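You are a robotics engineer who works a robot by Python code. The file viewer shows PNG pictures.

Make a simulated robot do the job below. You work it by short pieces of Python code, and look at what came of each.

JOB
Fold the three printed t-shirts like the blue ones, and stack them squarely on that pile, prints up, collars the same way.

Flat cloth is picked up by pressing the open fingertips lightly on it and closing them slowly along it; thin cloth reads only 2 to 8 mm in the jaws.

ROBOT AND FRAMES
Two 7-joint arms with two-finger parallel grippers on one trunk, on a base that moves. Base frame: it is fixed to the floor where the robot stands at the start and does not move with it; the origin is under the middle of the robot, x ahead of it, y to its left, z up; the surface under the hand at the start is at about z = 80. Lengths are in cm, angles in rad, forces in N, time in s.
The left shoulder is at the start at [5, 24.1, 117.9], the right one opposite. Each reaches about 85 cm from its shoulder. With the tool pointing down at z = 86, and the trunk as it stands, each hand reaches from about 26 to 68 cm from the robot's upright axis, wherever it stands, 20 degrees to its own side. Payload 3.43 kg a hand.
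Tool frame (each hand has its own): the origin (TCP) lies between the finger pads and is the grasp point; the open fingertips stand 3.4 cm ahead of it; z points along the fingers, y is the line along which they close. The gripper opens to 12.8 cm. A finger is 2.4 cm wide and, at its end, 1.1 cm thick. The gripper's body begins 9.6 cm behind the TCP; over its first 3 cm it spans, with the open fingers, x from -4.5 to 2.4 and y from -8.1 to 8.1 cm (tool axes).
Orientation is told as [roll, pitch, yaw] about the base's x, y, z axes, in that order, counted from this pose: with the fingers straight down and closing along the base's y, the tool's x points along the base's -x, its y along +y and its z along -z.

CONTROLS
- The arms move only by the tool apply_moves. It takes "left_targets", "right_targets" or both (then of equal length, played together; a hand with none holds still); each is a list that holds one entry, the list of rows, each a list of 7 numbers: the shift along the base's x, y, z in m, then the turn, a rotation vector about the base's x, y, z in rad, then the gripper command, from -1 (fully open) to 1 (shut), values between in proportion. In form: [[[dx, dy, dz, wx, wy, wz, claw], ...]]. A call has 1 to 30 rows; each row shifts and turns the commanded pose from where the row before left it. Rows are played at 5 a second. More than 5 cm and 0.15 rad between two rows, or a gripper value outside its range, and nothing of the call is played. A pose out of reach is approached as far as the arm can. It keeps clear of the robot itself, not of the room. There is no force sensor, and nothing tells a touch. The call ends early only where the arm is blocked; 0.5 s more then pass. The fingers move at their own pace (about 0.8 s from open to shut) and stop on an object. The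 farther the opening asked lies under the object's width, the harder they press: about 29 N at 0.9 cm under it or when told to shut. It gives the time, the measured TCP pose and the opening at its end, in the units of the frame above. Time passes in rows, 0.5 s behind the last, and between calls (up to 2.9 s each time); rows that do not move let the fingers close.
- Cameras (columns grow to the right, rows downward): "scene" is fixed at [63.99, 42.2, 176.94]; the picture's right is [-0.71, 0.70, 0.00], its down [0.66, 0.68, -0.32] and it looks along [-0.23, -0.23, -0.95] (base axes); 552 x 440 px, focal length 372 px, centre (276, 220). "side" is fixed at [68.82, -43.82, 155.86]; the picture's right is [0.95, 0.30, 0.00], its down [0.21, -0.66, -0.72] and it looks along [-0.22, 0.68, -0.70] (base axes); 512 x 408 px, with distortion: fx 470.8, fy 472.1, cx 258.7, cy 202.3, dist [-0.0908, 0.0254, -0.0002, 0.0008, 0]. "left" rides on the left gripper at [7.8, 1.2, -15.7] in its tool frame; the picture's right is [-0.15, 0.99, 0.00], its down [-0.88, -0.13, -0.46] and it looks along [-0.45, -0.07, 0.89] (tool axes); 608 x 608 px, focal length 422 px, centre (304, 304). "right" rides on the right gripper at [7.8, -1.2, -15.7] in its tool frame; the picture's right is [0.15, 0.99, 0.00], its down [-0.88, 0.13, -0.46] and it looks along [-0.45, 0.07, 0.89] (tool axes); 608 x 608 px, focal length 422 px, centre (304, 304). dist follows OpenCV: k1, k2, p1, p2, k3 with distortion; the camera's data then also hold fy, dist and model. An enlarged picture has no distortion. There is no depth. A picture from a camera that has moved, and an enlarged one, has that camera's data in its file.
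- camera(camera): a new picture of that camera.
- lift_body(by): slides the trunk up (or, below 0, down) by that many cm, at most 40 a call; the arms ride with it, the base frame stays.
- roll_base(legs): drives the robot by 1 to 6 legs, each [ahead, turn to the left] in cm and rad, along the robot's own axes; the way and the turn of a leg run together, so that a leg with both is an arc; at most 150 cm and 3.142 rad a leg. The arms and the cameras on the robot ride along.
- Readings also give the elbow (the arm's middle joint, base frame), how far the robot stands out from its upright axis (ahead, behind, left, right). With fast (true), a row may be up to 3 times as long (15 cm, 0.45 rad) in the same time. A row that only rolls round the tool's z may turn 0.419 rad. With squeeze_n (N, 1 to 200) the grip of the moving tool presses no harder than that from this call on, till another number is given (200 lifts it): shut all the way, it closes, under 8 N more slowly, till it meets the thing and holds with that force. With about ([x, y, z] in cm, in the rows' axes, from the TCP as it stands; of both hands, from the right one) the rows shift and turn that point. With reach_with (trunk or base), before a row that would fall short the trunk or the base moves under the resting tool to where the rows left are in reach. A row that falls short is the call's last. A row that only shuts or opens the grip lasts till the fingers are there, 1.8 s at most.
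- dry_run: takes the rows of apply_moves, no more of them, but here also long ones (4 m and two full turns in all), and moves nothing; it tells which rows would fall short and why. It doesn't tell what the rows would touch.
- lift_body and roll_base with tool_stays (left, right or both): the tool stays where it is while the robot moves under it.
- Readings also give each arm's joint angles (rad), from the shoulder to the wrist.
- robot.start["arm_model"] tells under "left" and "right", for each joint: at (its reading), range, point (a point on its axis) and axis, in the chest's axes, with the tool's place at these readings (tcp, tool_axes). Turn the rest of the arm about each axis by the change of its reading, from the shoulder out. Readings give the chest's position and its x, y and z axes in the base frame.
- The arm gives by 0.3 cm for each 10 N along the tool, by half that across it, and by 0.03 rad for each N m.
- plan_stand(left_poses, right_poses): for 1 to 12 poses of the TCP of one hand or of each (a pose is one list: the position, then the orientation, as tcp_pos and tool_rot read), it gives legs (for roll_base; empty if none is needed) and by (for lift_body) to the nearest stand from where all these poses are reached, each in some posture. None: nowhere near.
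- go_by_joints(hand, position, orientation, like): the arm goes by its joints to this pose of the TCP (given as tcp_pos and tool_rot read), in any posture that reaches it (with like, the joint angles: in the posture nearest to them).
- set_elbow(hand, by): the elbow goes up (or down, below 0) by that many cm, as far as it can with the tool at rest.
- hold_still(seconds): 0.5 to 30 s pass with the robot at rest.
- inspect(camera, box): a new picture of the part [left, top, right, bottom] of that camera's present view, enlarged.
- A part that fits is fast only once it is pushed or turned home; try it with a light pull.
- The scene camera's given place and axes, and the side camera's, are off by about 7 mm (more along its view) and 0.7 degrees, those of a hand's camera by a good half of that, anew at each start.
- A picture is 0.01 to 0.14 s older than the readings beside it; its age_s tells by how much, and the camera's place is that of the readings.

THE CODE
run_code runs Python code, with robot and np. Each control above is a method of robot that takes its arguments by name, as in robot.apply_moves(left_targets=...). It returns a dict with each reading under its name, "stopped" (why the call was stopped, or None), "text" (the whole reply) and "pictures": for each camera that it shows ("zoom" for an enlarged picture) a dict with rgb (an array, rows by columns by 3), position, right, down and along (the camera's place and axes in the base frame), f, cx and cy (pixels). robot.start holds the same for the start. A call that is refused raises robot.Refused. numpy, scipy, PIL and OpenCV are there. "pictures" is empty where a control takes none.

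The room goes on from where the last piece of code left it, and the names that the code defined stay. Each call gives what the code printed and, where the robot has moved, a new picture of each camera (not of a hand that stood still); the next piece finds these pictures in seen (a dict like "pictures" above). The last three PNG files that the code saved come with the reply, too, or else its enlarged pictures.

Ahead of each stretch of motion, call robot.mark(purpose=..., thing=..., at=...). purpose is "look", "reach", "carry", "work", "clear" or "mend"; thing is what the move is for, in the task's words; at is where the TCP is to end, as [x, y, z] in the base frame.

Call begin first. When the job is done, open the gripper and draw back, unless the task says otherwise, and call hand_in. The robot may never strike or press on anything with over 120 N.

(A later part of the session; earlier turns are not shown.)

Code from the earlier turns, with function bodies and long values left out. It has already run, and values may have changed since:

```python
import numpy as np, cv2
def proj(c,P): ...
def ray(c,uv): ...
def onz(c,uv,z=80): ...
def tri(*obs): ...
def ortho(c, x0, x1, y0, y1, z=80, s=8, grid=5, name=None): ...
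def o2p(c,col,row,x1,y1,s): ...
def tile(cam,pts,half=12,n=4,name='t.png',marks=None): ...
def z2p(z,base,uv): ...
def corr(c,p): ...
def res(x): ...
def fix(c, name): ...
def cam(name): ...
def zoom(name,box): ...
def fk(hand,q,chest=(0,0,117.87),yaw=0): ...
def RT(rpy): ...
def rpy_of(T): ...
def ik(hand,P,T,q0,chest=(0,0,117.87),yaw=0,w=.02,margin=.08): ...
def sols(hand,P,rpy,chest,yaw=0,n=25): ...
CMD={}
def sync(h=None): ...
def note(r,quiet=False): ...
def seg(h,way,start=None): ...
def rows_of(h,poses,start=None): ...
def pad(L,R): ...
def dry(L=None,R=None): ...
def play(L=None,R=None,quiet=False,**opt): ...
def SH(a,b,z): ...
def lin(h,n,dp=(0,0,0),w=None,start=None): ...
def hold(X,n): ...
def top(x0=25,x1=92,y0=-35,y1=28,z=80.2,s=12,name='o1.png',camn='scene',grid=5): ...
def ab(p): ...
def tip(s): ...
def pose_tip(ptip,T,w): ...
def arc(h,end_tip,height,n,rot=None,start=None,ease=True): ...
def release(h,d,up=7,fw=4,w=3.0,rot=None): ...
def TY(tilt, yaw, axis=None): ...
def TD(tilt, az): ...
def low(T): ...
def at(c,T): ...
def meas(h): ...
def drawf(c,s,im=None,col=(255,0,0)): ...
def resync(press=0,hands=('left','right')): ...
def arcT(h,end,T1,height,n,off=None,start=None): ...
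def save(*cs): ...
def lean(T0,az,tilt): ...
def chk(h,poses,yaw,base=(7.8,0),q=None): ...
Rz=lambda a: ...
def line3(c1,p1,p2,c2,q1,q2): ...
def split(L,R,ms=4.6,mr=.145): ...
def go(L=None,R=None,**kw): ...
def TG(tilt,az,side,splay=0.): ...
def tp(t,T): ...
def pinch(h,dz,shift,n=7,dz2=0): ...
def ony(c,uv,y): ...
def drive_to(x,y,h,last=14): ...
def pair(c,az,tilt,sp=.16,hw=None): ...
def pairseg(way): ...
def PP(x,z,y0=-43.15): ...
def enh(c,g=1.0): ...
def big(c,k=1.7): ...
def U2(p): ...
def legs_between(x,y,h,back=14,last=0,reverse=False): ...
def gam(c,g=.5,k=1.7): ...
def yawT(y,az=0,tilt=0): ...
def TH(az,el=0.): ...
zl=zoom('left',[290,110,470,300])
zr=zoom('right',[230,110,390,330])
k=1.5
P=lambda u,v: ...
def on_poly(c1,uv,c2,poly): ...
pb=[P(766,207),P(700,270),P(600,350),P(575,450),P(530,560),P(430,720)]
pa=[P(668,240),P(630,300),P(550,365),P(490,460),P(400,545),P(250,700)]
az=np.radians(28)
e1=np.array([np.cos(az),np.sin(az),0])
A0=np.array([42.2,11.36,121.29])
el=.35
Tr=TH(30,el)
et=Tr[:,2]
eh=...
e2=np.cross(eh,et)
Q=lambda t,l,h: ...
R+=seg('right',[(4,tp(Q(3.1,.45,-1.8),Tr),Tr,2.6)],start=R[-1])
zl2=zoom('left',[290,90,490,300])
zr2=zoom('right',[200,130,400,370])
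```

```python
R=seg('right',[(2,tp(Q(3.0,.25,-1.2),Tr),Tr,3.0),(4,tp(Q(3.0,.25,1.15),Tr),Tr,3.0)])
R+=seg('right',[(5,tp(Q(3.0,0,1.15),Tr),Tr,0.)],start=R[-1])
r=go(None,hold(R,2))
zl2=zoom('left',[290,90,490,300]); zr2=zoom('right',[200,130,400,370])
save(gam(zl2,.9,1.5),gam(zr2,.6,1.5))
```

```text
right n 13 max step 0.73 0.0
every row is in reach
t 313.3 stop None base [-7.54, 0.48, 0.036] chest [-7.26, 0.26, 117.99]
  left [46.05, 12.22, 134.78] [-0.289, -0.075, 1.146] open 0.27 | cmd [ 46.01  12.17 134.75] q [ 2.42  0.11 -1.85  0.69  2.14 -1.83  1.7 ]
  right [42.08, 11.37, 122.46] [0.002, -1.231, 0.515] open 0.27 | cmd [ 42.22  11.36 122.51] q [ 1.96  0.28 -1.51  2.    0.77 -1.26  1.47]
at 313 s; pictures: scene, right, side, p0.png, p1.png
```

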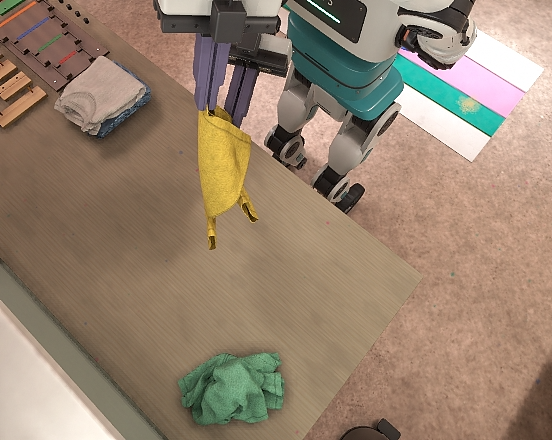

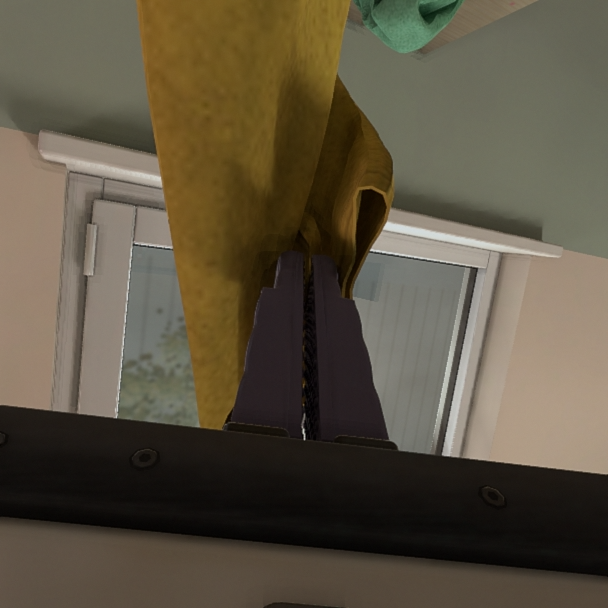

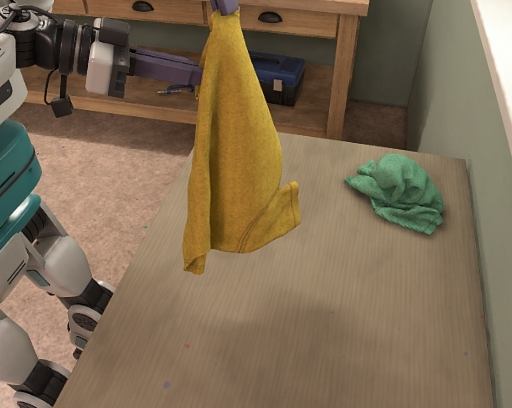

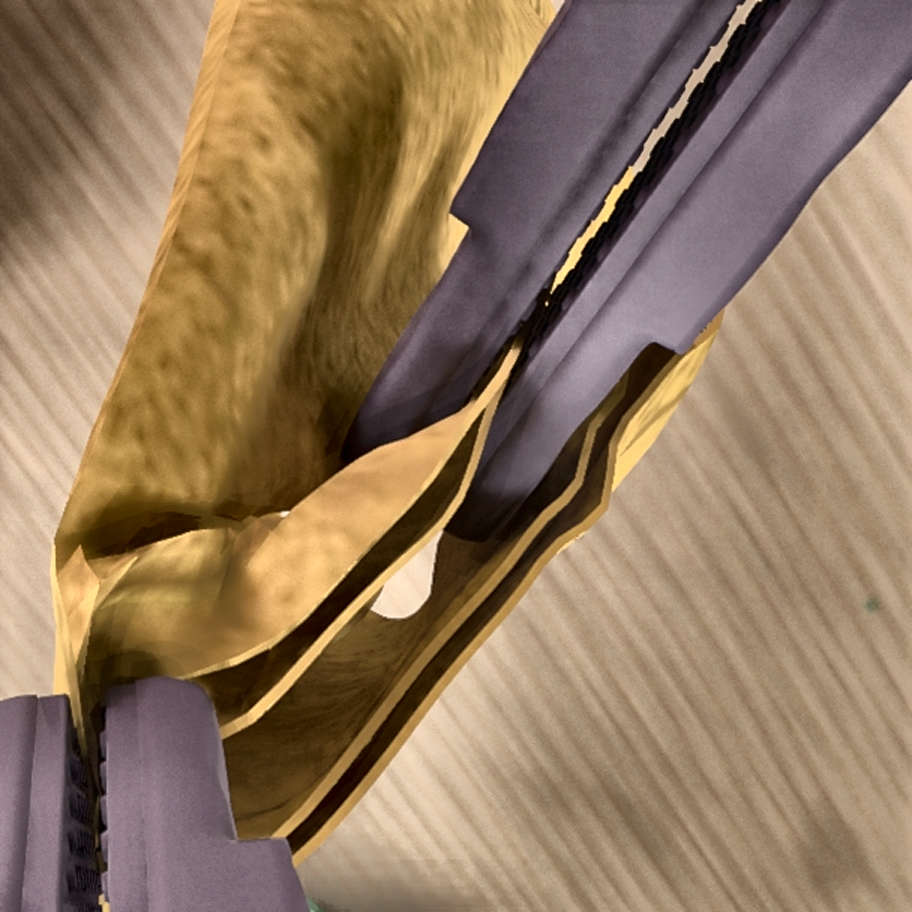

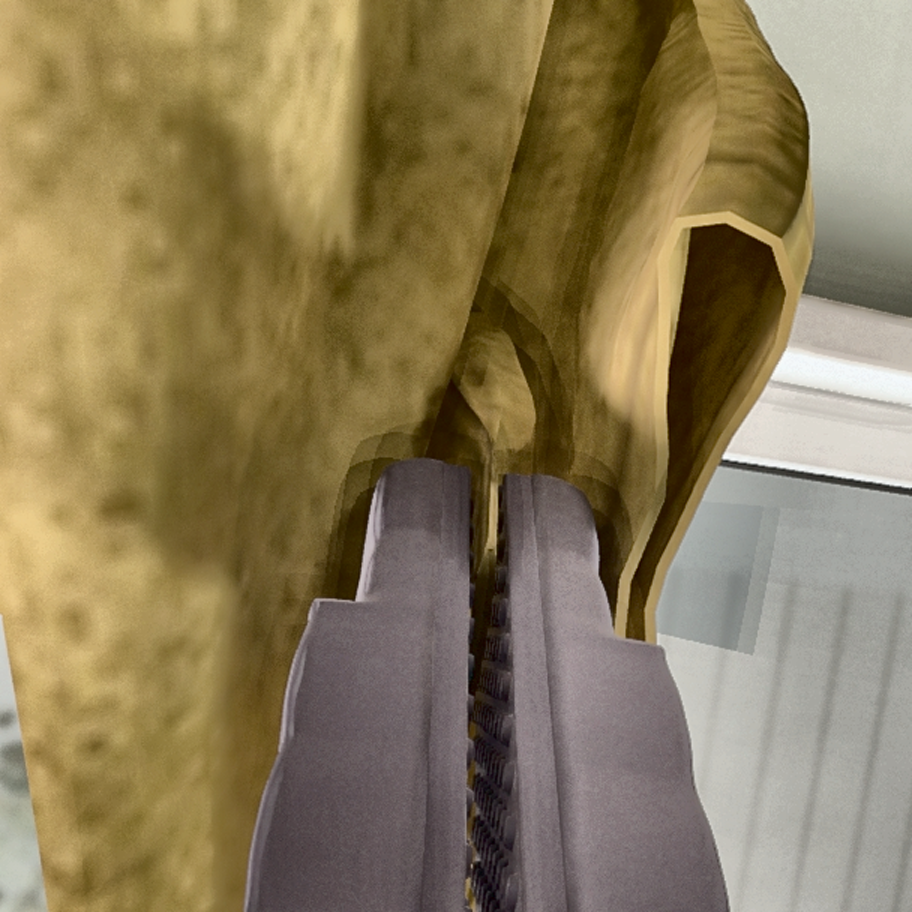

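```python
resync(); CMD['left']['w']=0; CMD['right']['w']=0
Tl=CMD['left']['T']
R1=TH(45,.45); R2=TH(60,.6); R3=TG(.2,0,-1,.75)
R=seg('right',[(3,tp([42,7.5,126],TH(36,.38)),TH(36,.38),0),(4,tp([41.5,4.8,133],R1),R1,0),(3,tp([41.5,4.8,134.5],R1),R1,0),(6,tp([43,2,137],R2),R2,0),(8,tp([44,0,138],R3),R3,0),(6,None,None,0)])
La=yawT(55,-25,.3); Lb=yawT(0,-50,.45); Lc=yawT(-50,-75,.8); Ld=TG(.1,0,1,1.15)
L=seg('left',[(7,tp([47,12,129.5],Tl),Tl,0),(3,tp([47,12,130],Tl),Tl,4),(4,tp([48,18,132],La),La,4.5),(5,tp([47,26,127],Lb),Lb,5),(5,tp([45,26,118],Lc),Lc,5),(6,tp([43,21,110],Ld),Ld,5)])
print(dry(*split(L,R)))
```

```text
left n 40 max step 2.17 0.129
right n 40 max step 3.03 0.05
every row is in reach
True
at 313 s; pictures: scene, side
```

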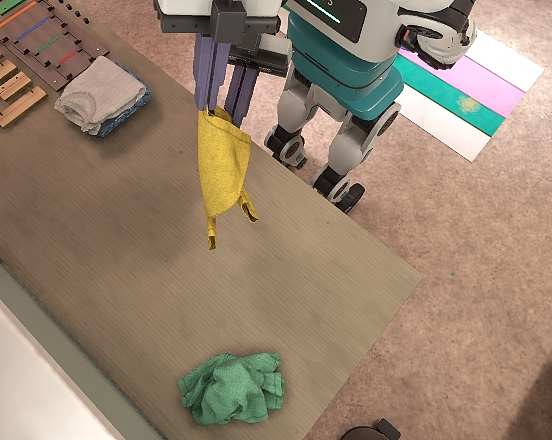

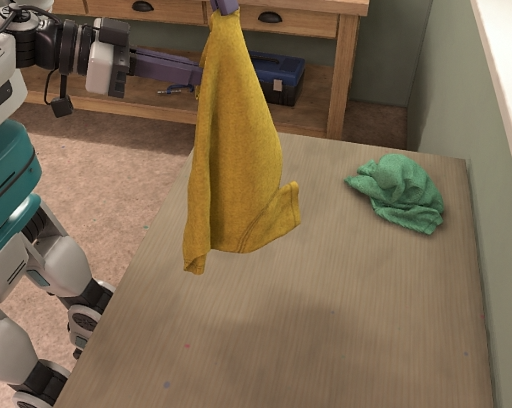

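```python
robot.mark(purpose='reach',thing='second hem corner of the hanging yellow t-shirt',at=list(L[-1]['p'].round(1)))
r=go(L,R)
cs=cam('scene'); cd=cam('side'); cr=cam('right'); cl=cam('left')
save(big(cs),big(cd),big(cl))
```

```text
left n 40 max step 2.17 0.129
right n 40 max step 3.03 0.05
every row is in reach
t 322.4 stop None base [-7.54, 0.48, 0.036] chest [-7.24, 0.26, 118.06]
  left [42.78, 24.11, 111.45] [0.251, -1.141, -1.802] open 5.0 | cmd [ 42.86  24.1  111.38] q [ 1.52  1.08 -1.4   1.37  2.63 -1.34 -1.45]
  right [43.52, -2.18, 140.48] [-0.264, -0.727, 1.753] open 0.27 | cmd [ 43.51  -2.32 140.44] q [ 2.14  0.28 -1.08  0.81  2.02 -1.74 -0.71]
at 323 s; pictures: scene, right, left, side, p0.png, p1.png, p2.png
```

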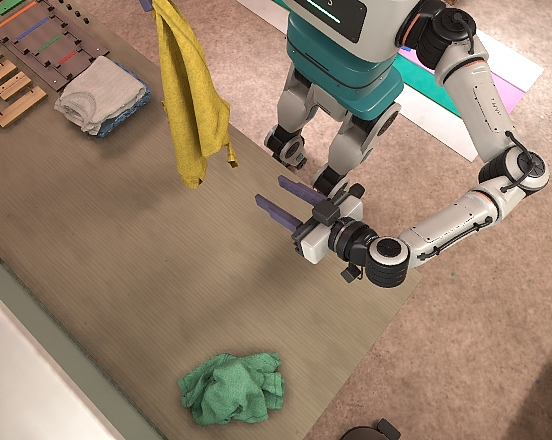

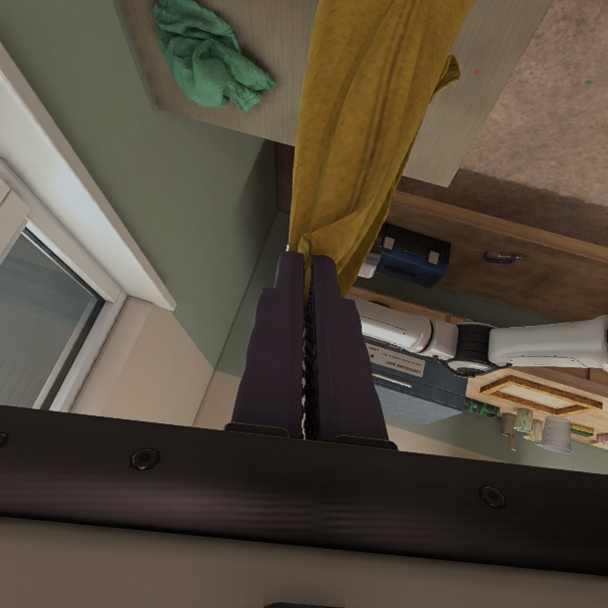

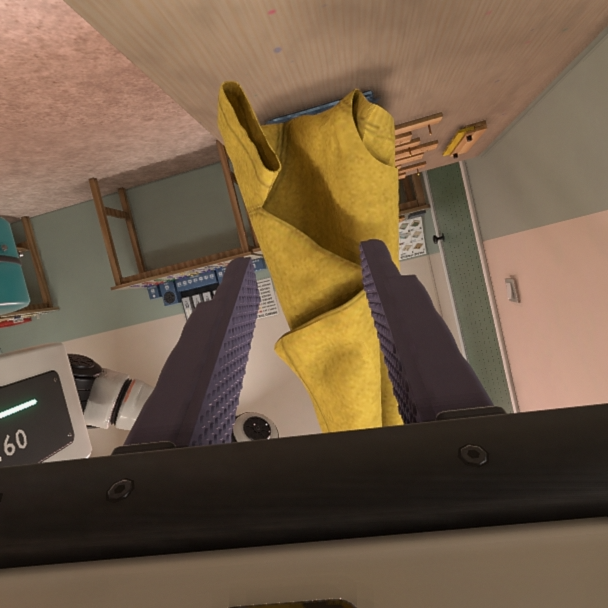

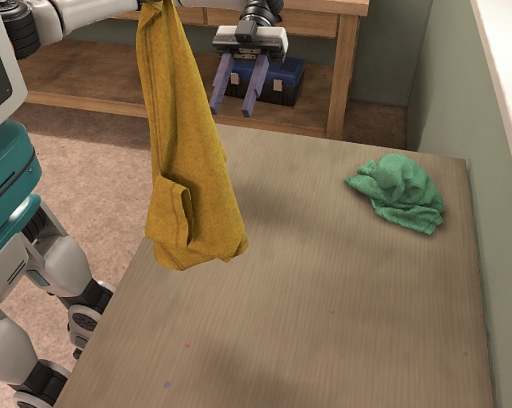

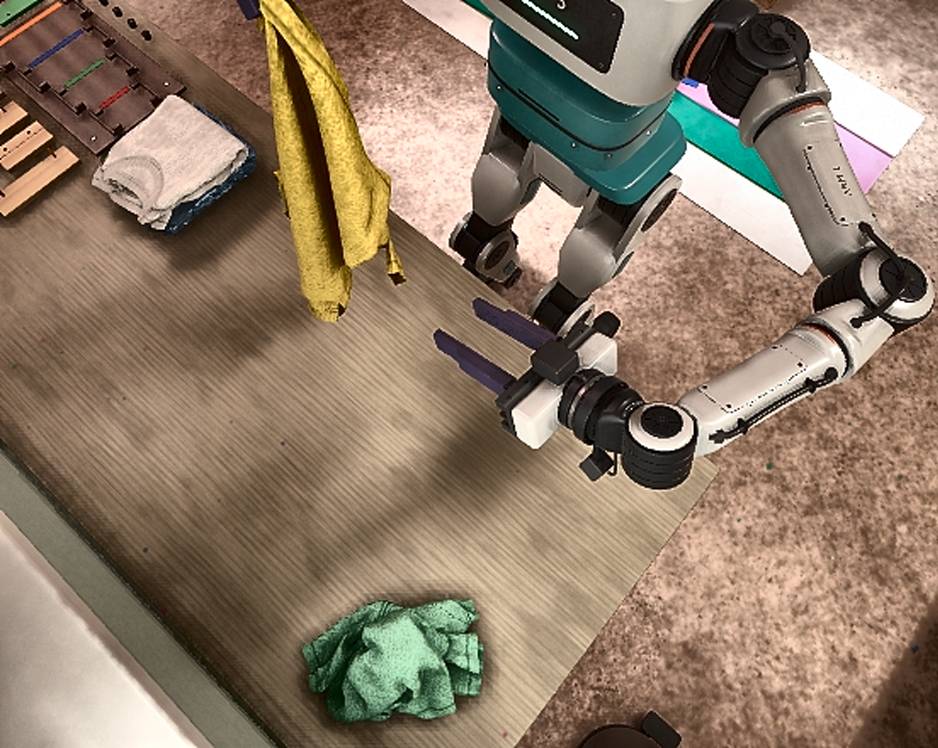

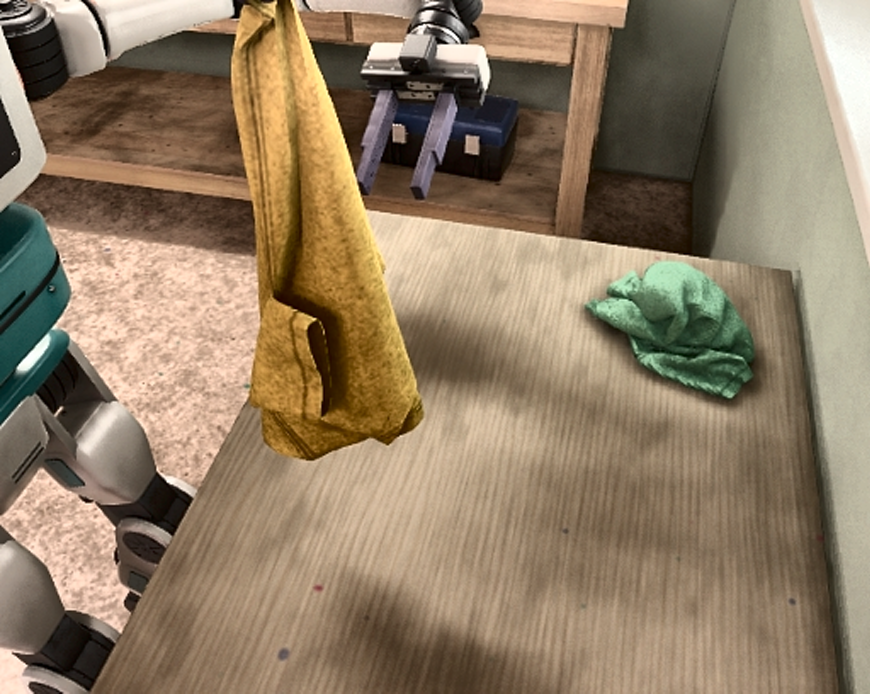

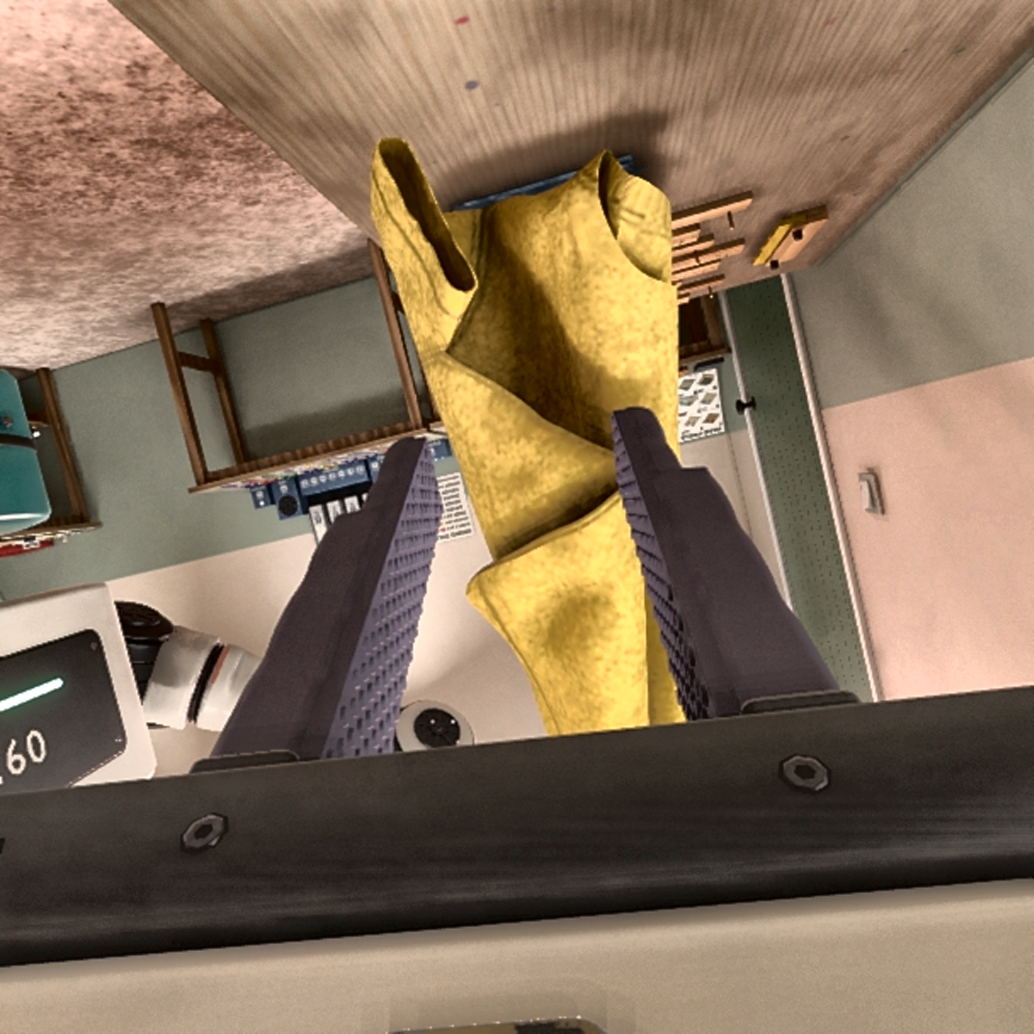

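```python
zl=zoom('left',[240,220,420,430]); zs=zoom('scene',[165,50,255,170]); zr=zoom('right',[280,0,500,300])
save(gam(zl,.9,1.5),gam(zs,.9,1.5),gam(zr,.7,1.5))
```

```text
at 323 s; pictures: p0.png, p1.png, p2.png
```

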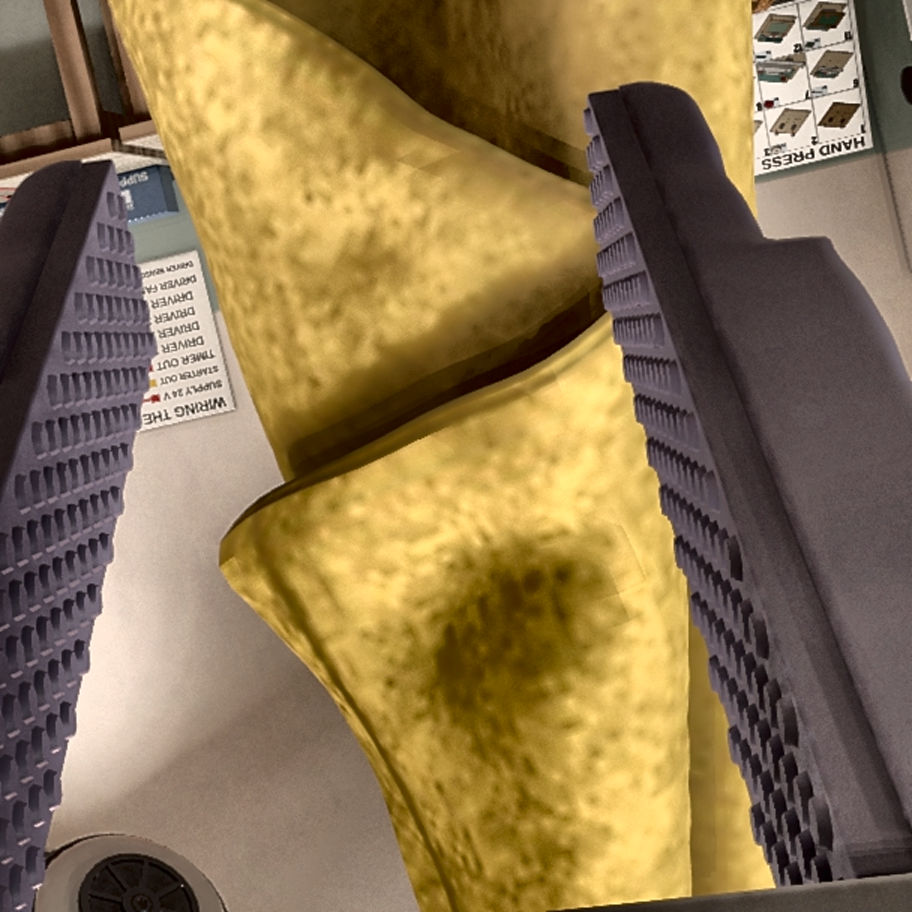

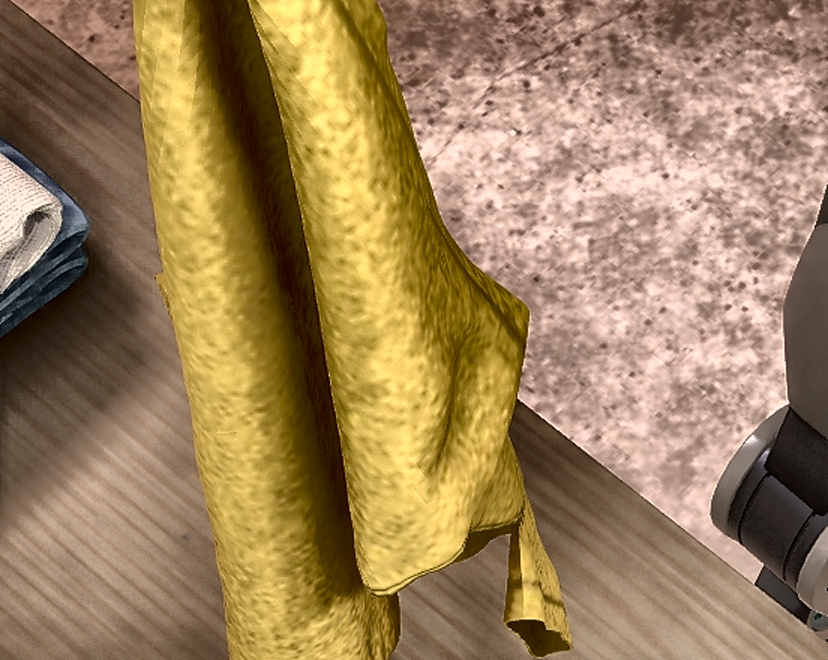

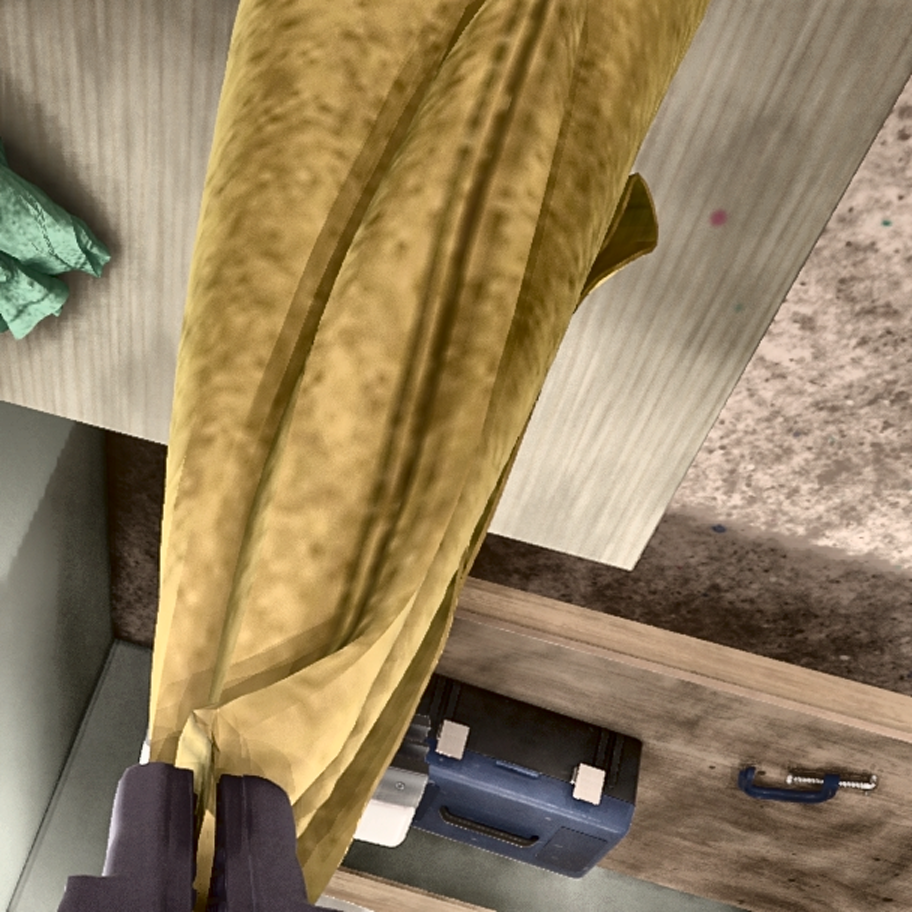

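```python
B0,e=tri((zl,P(221,562)),(zs,P(528,312))); print('B',B0,e)
ps=[P(528,312),P(520,390),P(500,460),P(470,525),P(460,555),P(385,592),P(362,570)]
ph=[P(528,312),P(480,272),P(440,225),P(405,130),P(380,10)]
for uv in [(290,490),(400,440),(520,375),(605,315)]:
    d,p,q=on_poly(zl,np.array(P(*uv)),zs,ps); print('seam',round(d,1),p.round(1),(q*k).round())
for uv in [(290,650),(350,730),(415,900)]:
    d,p,q=on_poly(zl,np.array(P(*uv)),zs,ph); print('hem',round(d,1),p.round(1),(q*k).round())
print(tip(meas('right')))
```

```text
B [ 37.98   4.85 115.38] [0.04, 0.04]
seam 0.6 [ 39.9   6.4 114.1] [519. 392.]
seam 0.5 [ 42.2   7.7 113.5] [498. 465.]
seam 0.3 [ 44.6   8.7 112.8] [467. 534.]
seam 0.8 [ 46.3   8.5 112.1] [429. 570.]
hem 0.2 [ 38.9   4.5 117.5] [494. 283.]
hem 0.2 [ 39.6   3.6 119.6] [453. 241.]
hem 0.2 [ 40.    3.  123.5] [414. 154.]
[ 44.     0.13 138.03]
at 323 s; pictures: none, as the robot has not moved
```

```python
def frame(zdir,hdir):
    z=np.array(zdir,float); z/=np.linalg.norm(z); h=np.array(hdir,float); h-=z*(h@z); h/=np.linalg.norm(h)
    x=-h; return np.column_stack([x,np.cross(z,x),z])
resync(); CMD['right']['w']=0
rt=tip(CMD['right']); rot=Rz(np.radians(-75)); rt2=np.array([42,-1,137.5])
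B1=rt2+rot@(B0-rt); Tb=rot@frame([.78,.53,-.35],[.35,-.2,.9]); print(B1,Tb)
TR2=rot@CMD['right']['T']
R=hold(seg('right',[(14,tp(rt2,TR2),TR2,0)]),4)
L=seg('left',[(15,tp(B1-7*Tb[:,2]-1.2*Tb[:,0],Tb),Tb,4.0)])
robot.mark(purpose='reach',thing='second hem corner of the hanging yellow t-shirt',at=list(tp(B1+3*Tb[:,2],Tb).round(1)))
r=go(L,R)
zl=zoom('left',[170,120,440,420]); zs=zoom('scene',[150,70,260,200]); cd=cam('side')
save(gam(zl,.9,1.5),gam(zs,.9,1.5),big(cd))
```

```text
[ 45.     6.03 114.85] [[-0.    0.7   0.71]
 [ 0.49  0.62 -0.61]
 [-0.87  0.35 -0.35]]
left n 18 max step 1.04 0.05
right n 18 max step 0.29 0.093
every row is in reach
t 327.9 stop None base [-7.54, 0.48, 0.036] chest [-7.18, 0.22, 117.84]
  left [37.77, 11.71, 119.49] [0.773, -1.066, -1.552] open 4.01 | cmd [ 37.62  11.81 119.52] q [ 1.96  1.2  -1.57  2.4   1.17 -0.68  0.45]
  right [39.65, -1.3, 140.02] [-0.276, -0.729, 0.449] open 0.27 | cmd [ 39.65  -1.14 139.95] q [ 2.48  0.22 -1.44  1.31  1.67 -1.74  0.8 ]
at 328 s; pictures: scene, right, left, side, p0.png, p1.png, p2.png
```

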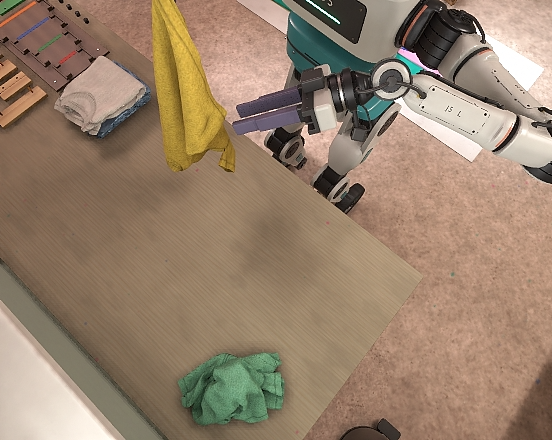

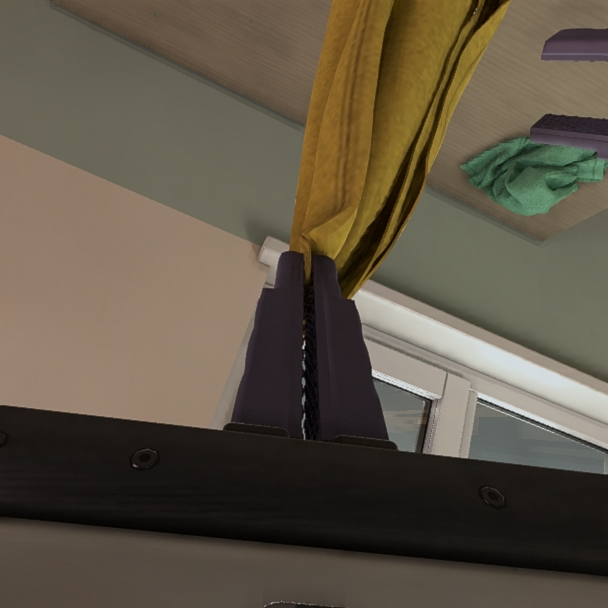

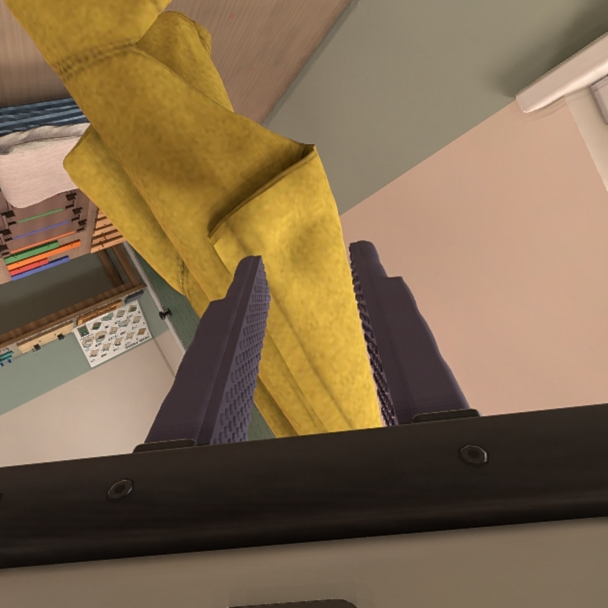

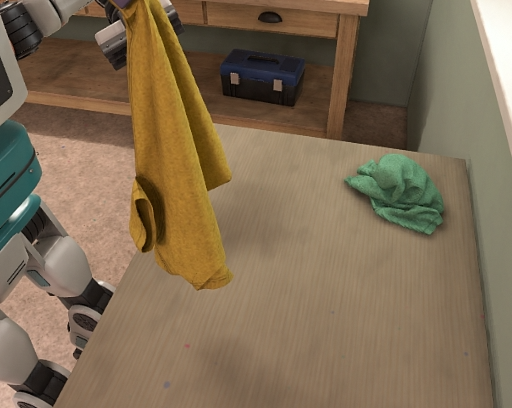

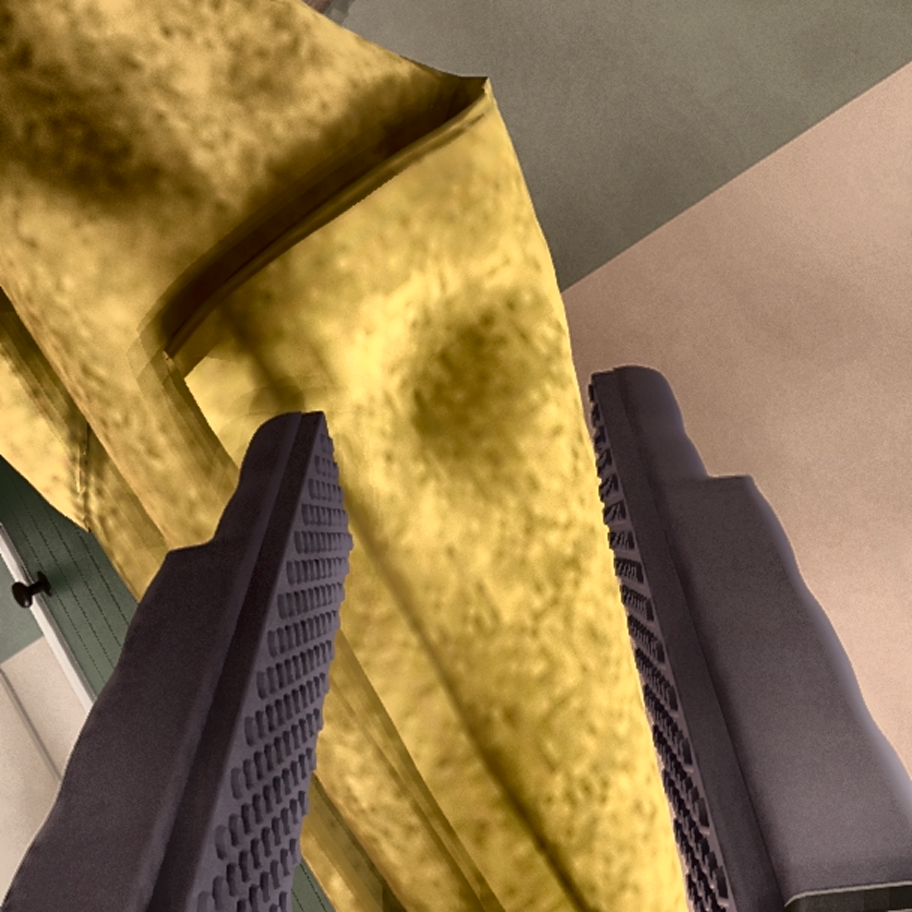

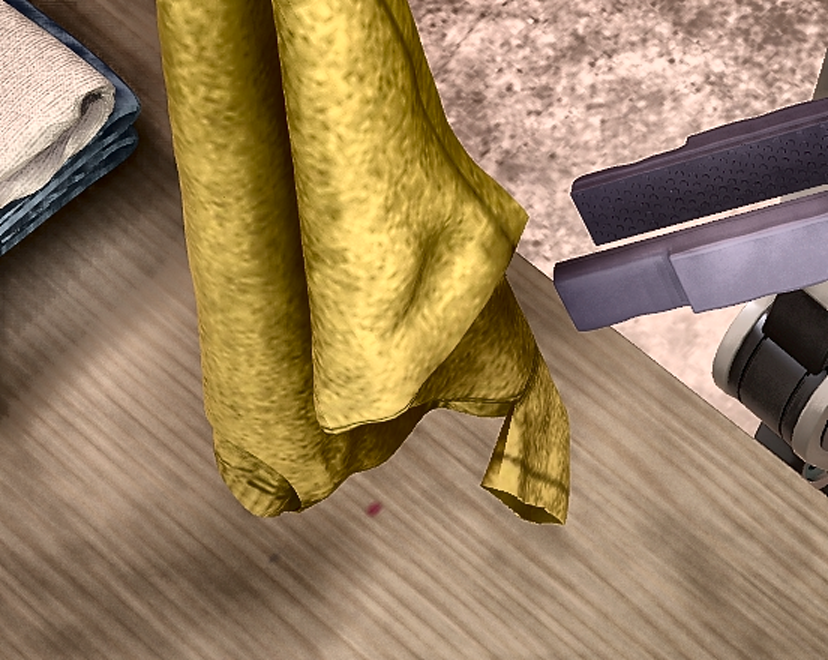

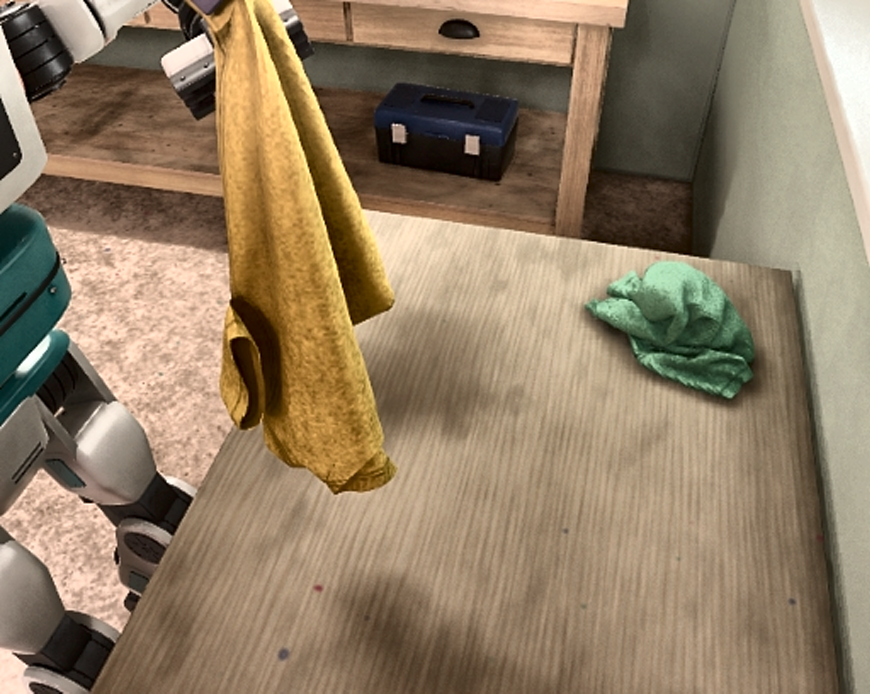

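```python
print('before',tri((zl,P(186,375)),(zs,P(528,215))))
zl=zoom('left',[170,120,440,420]); zs=zoom('scene',[150,70,260,200])
save(gam(zl,.9,1.5),gam(zs,.9,1.5))
```

```text
before (array([ 39.15,   5.11, 114.66]), [0.21, 0.21])
at 328 s; pictures: p0.png, p1.png
```

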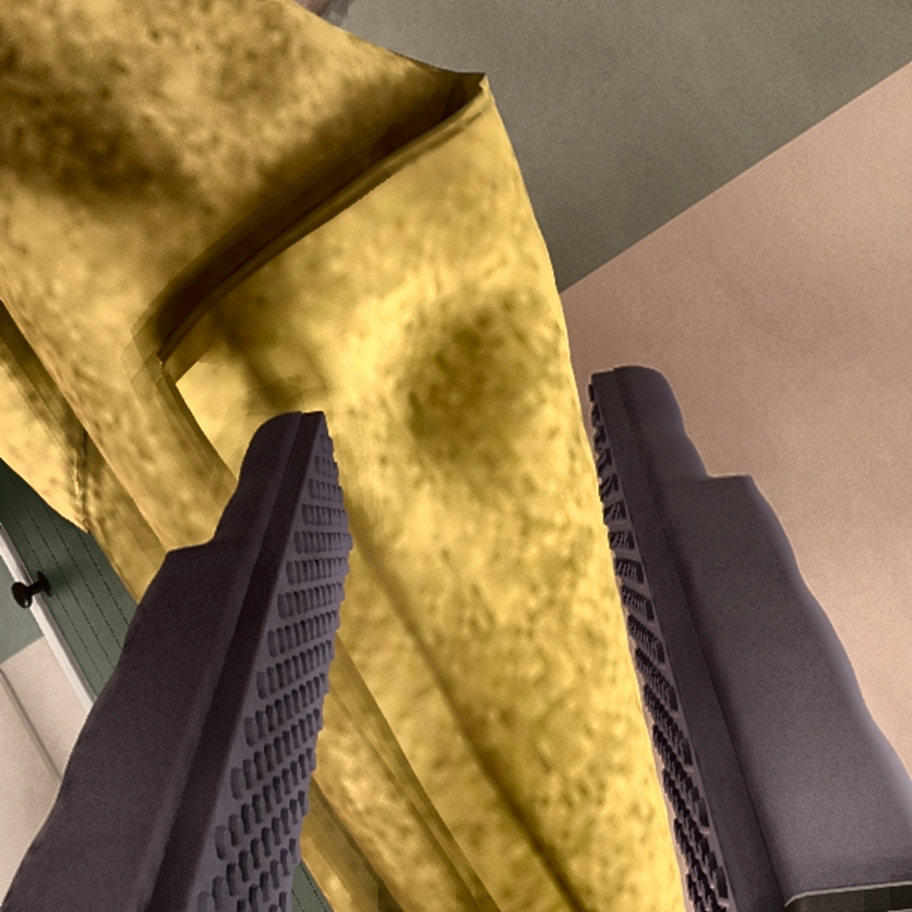

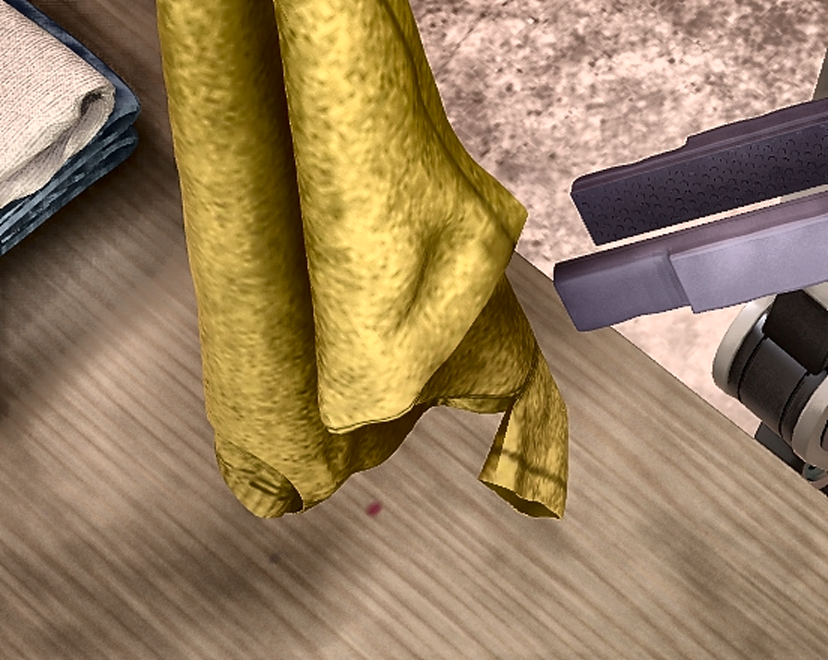

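```python
note(robot.hold_still(seconds=2.0),True)
zl=zoom('left',[140,120,410,420]); zs=zoom('scene',[150,70,260,200])
save(gam(zl,.9,1.5),gam(zs,.9,1.5))
```

```text
at 330 s; pictures: scene, side, p0.png, p1.png
```

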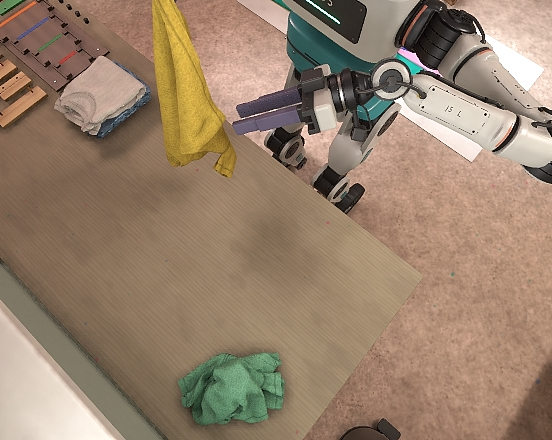

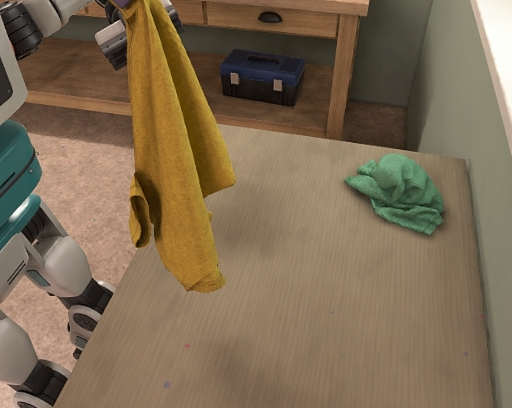

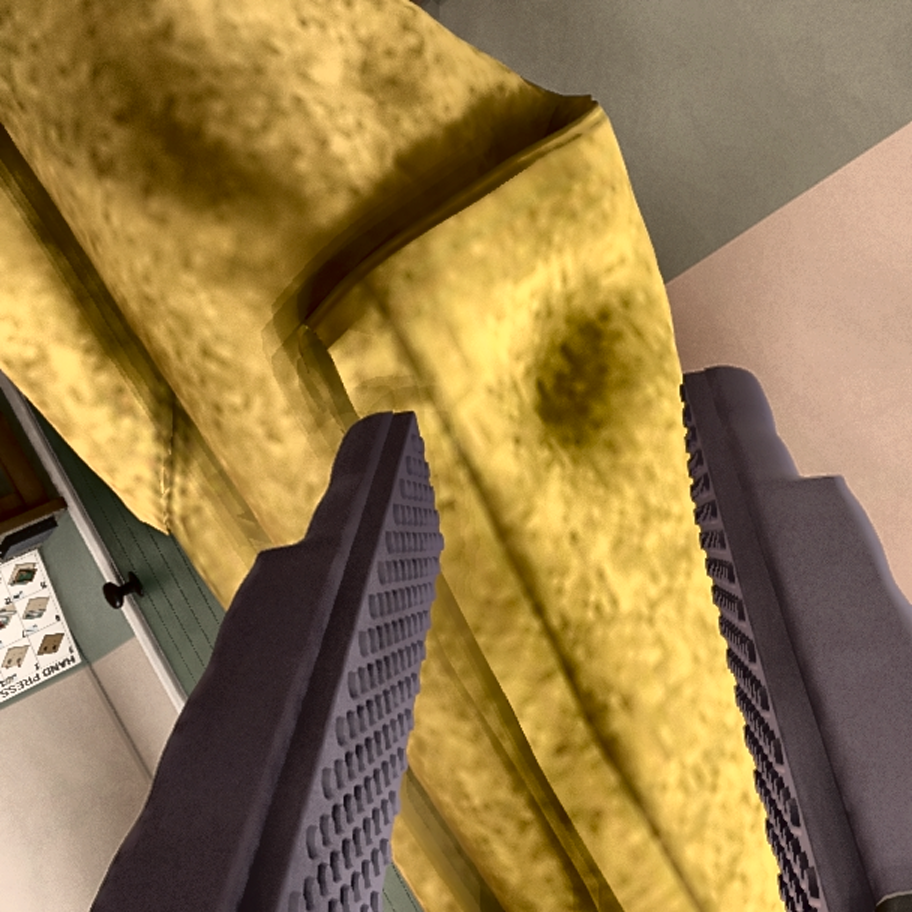

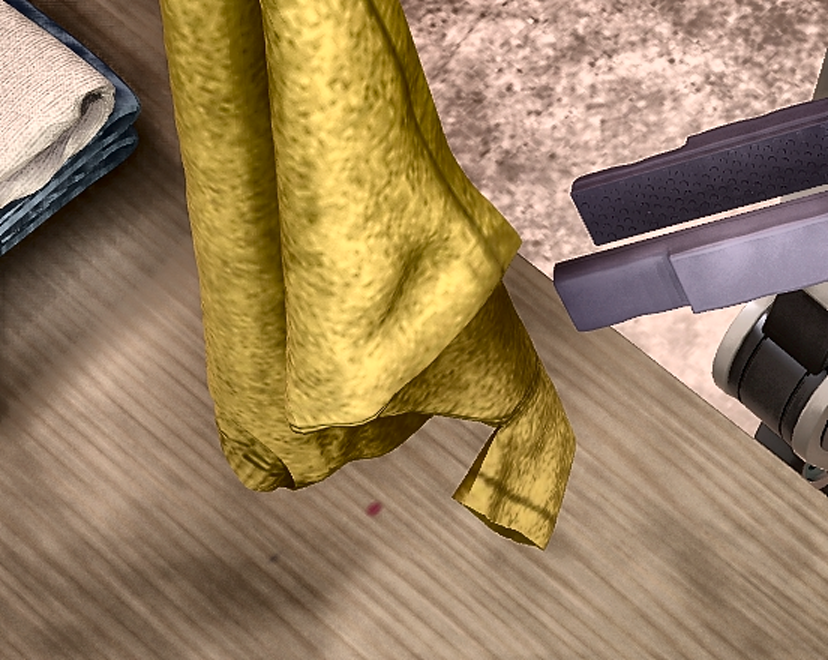

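```python
print('prev',tri((zl,P(328,348)),(zs,P(521,241))))
note(robot.hold_still(seconds=4.0),True)
zl0=zoom('left',[140,120,410,420]); zs0=zoom('scene',[150,70,260,200])
note(robot.hold_still(seconds=.7),True)
zl=zoom('left',[140,120,410,420]); zs=zoom('scene',[150,70,260,200])
save(gam(zs0,.9,1.5),gam(zl,.9,1.5),gam(zs,.9,1.5))
```

```text
prev (array([ 40.05,   5.72, 114.62]), [0.15, 0.15])
at 335 s; pictures: scene, side, p0.png, p1.png, p2.png
```

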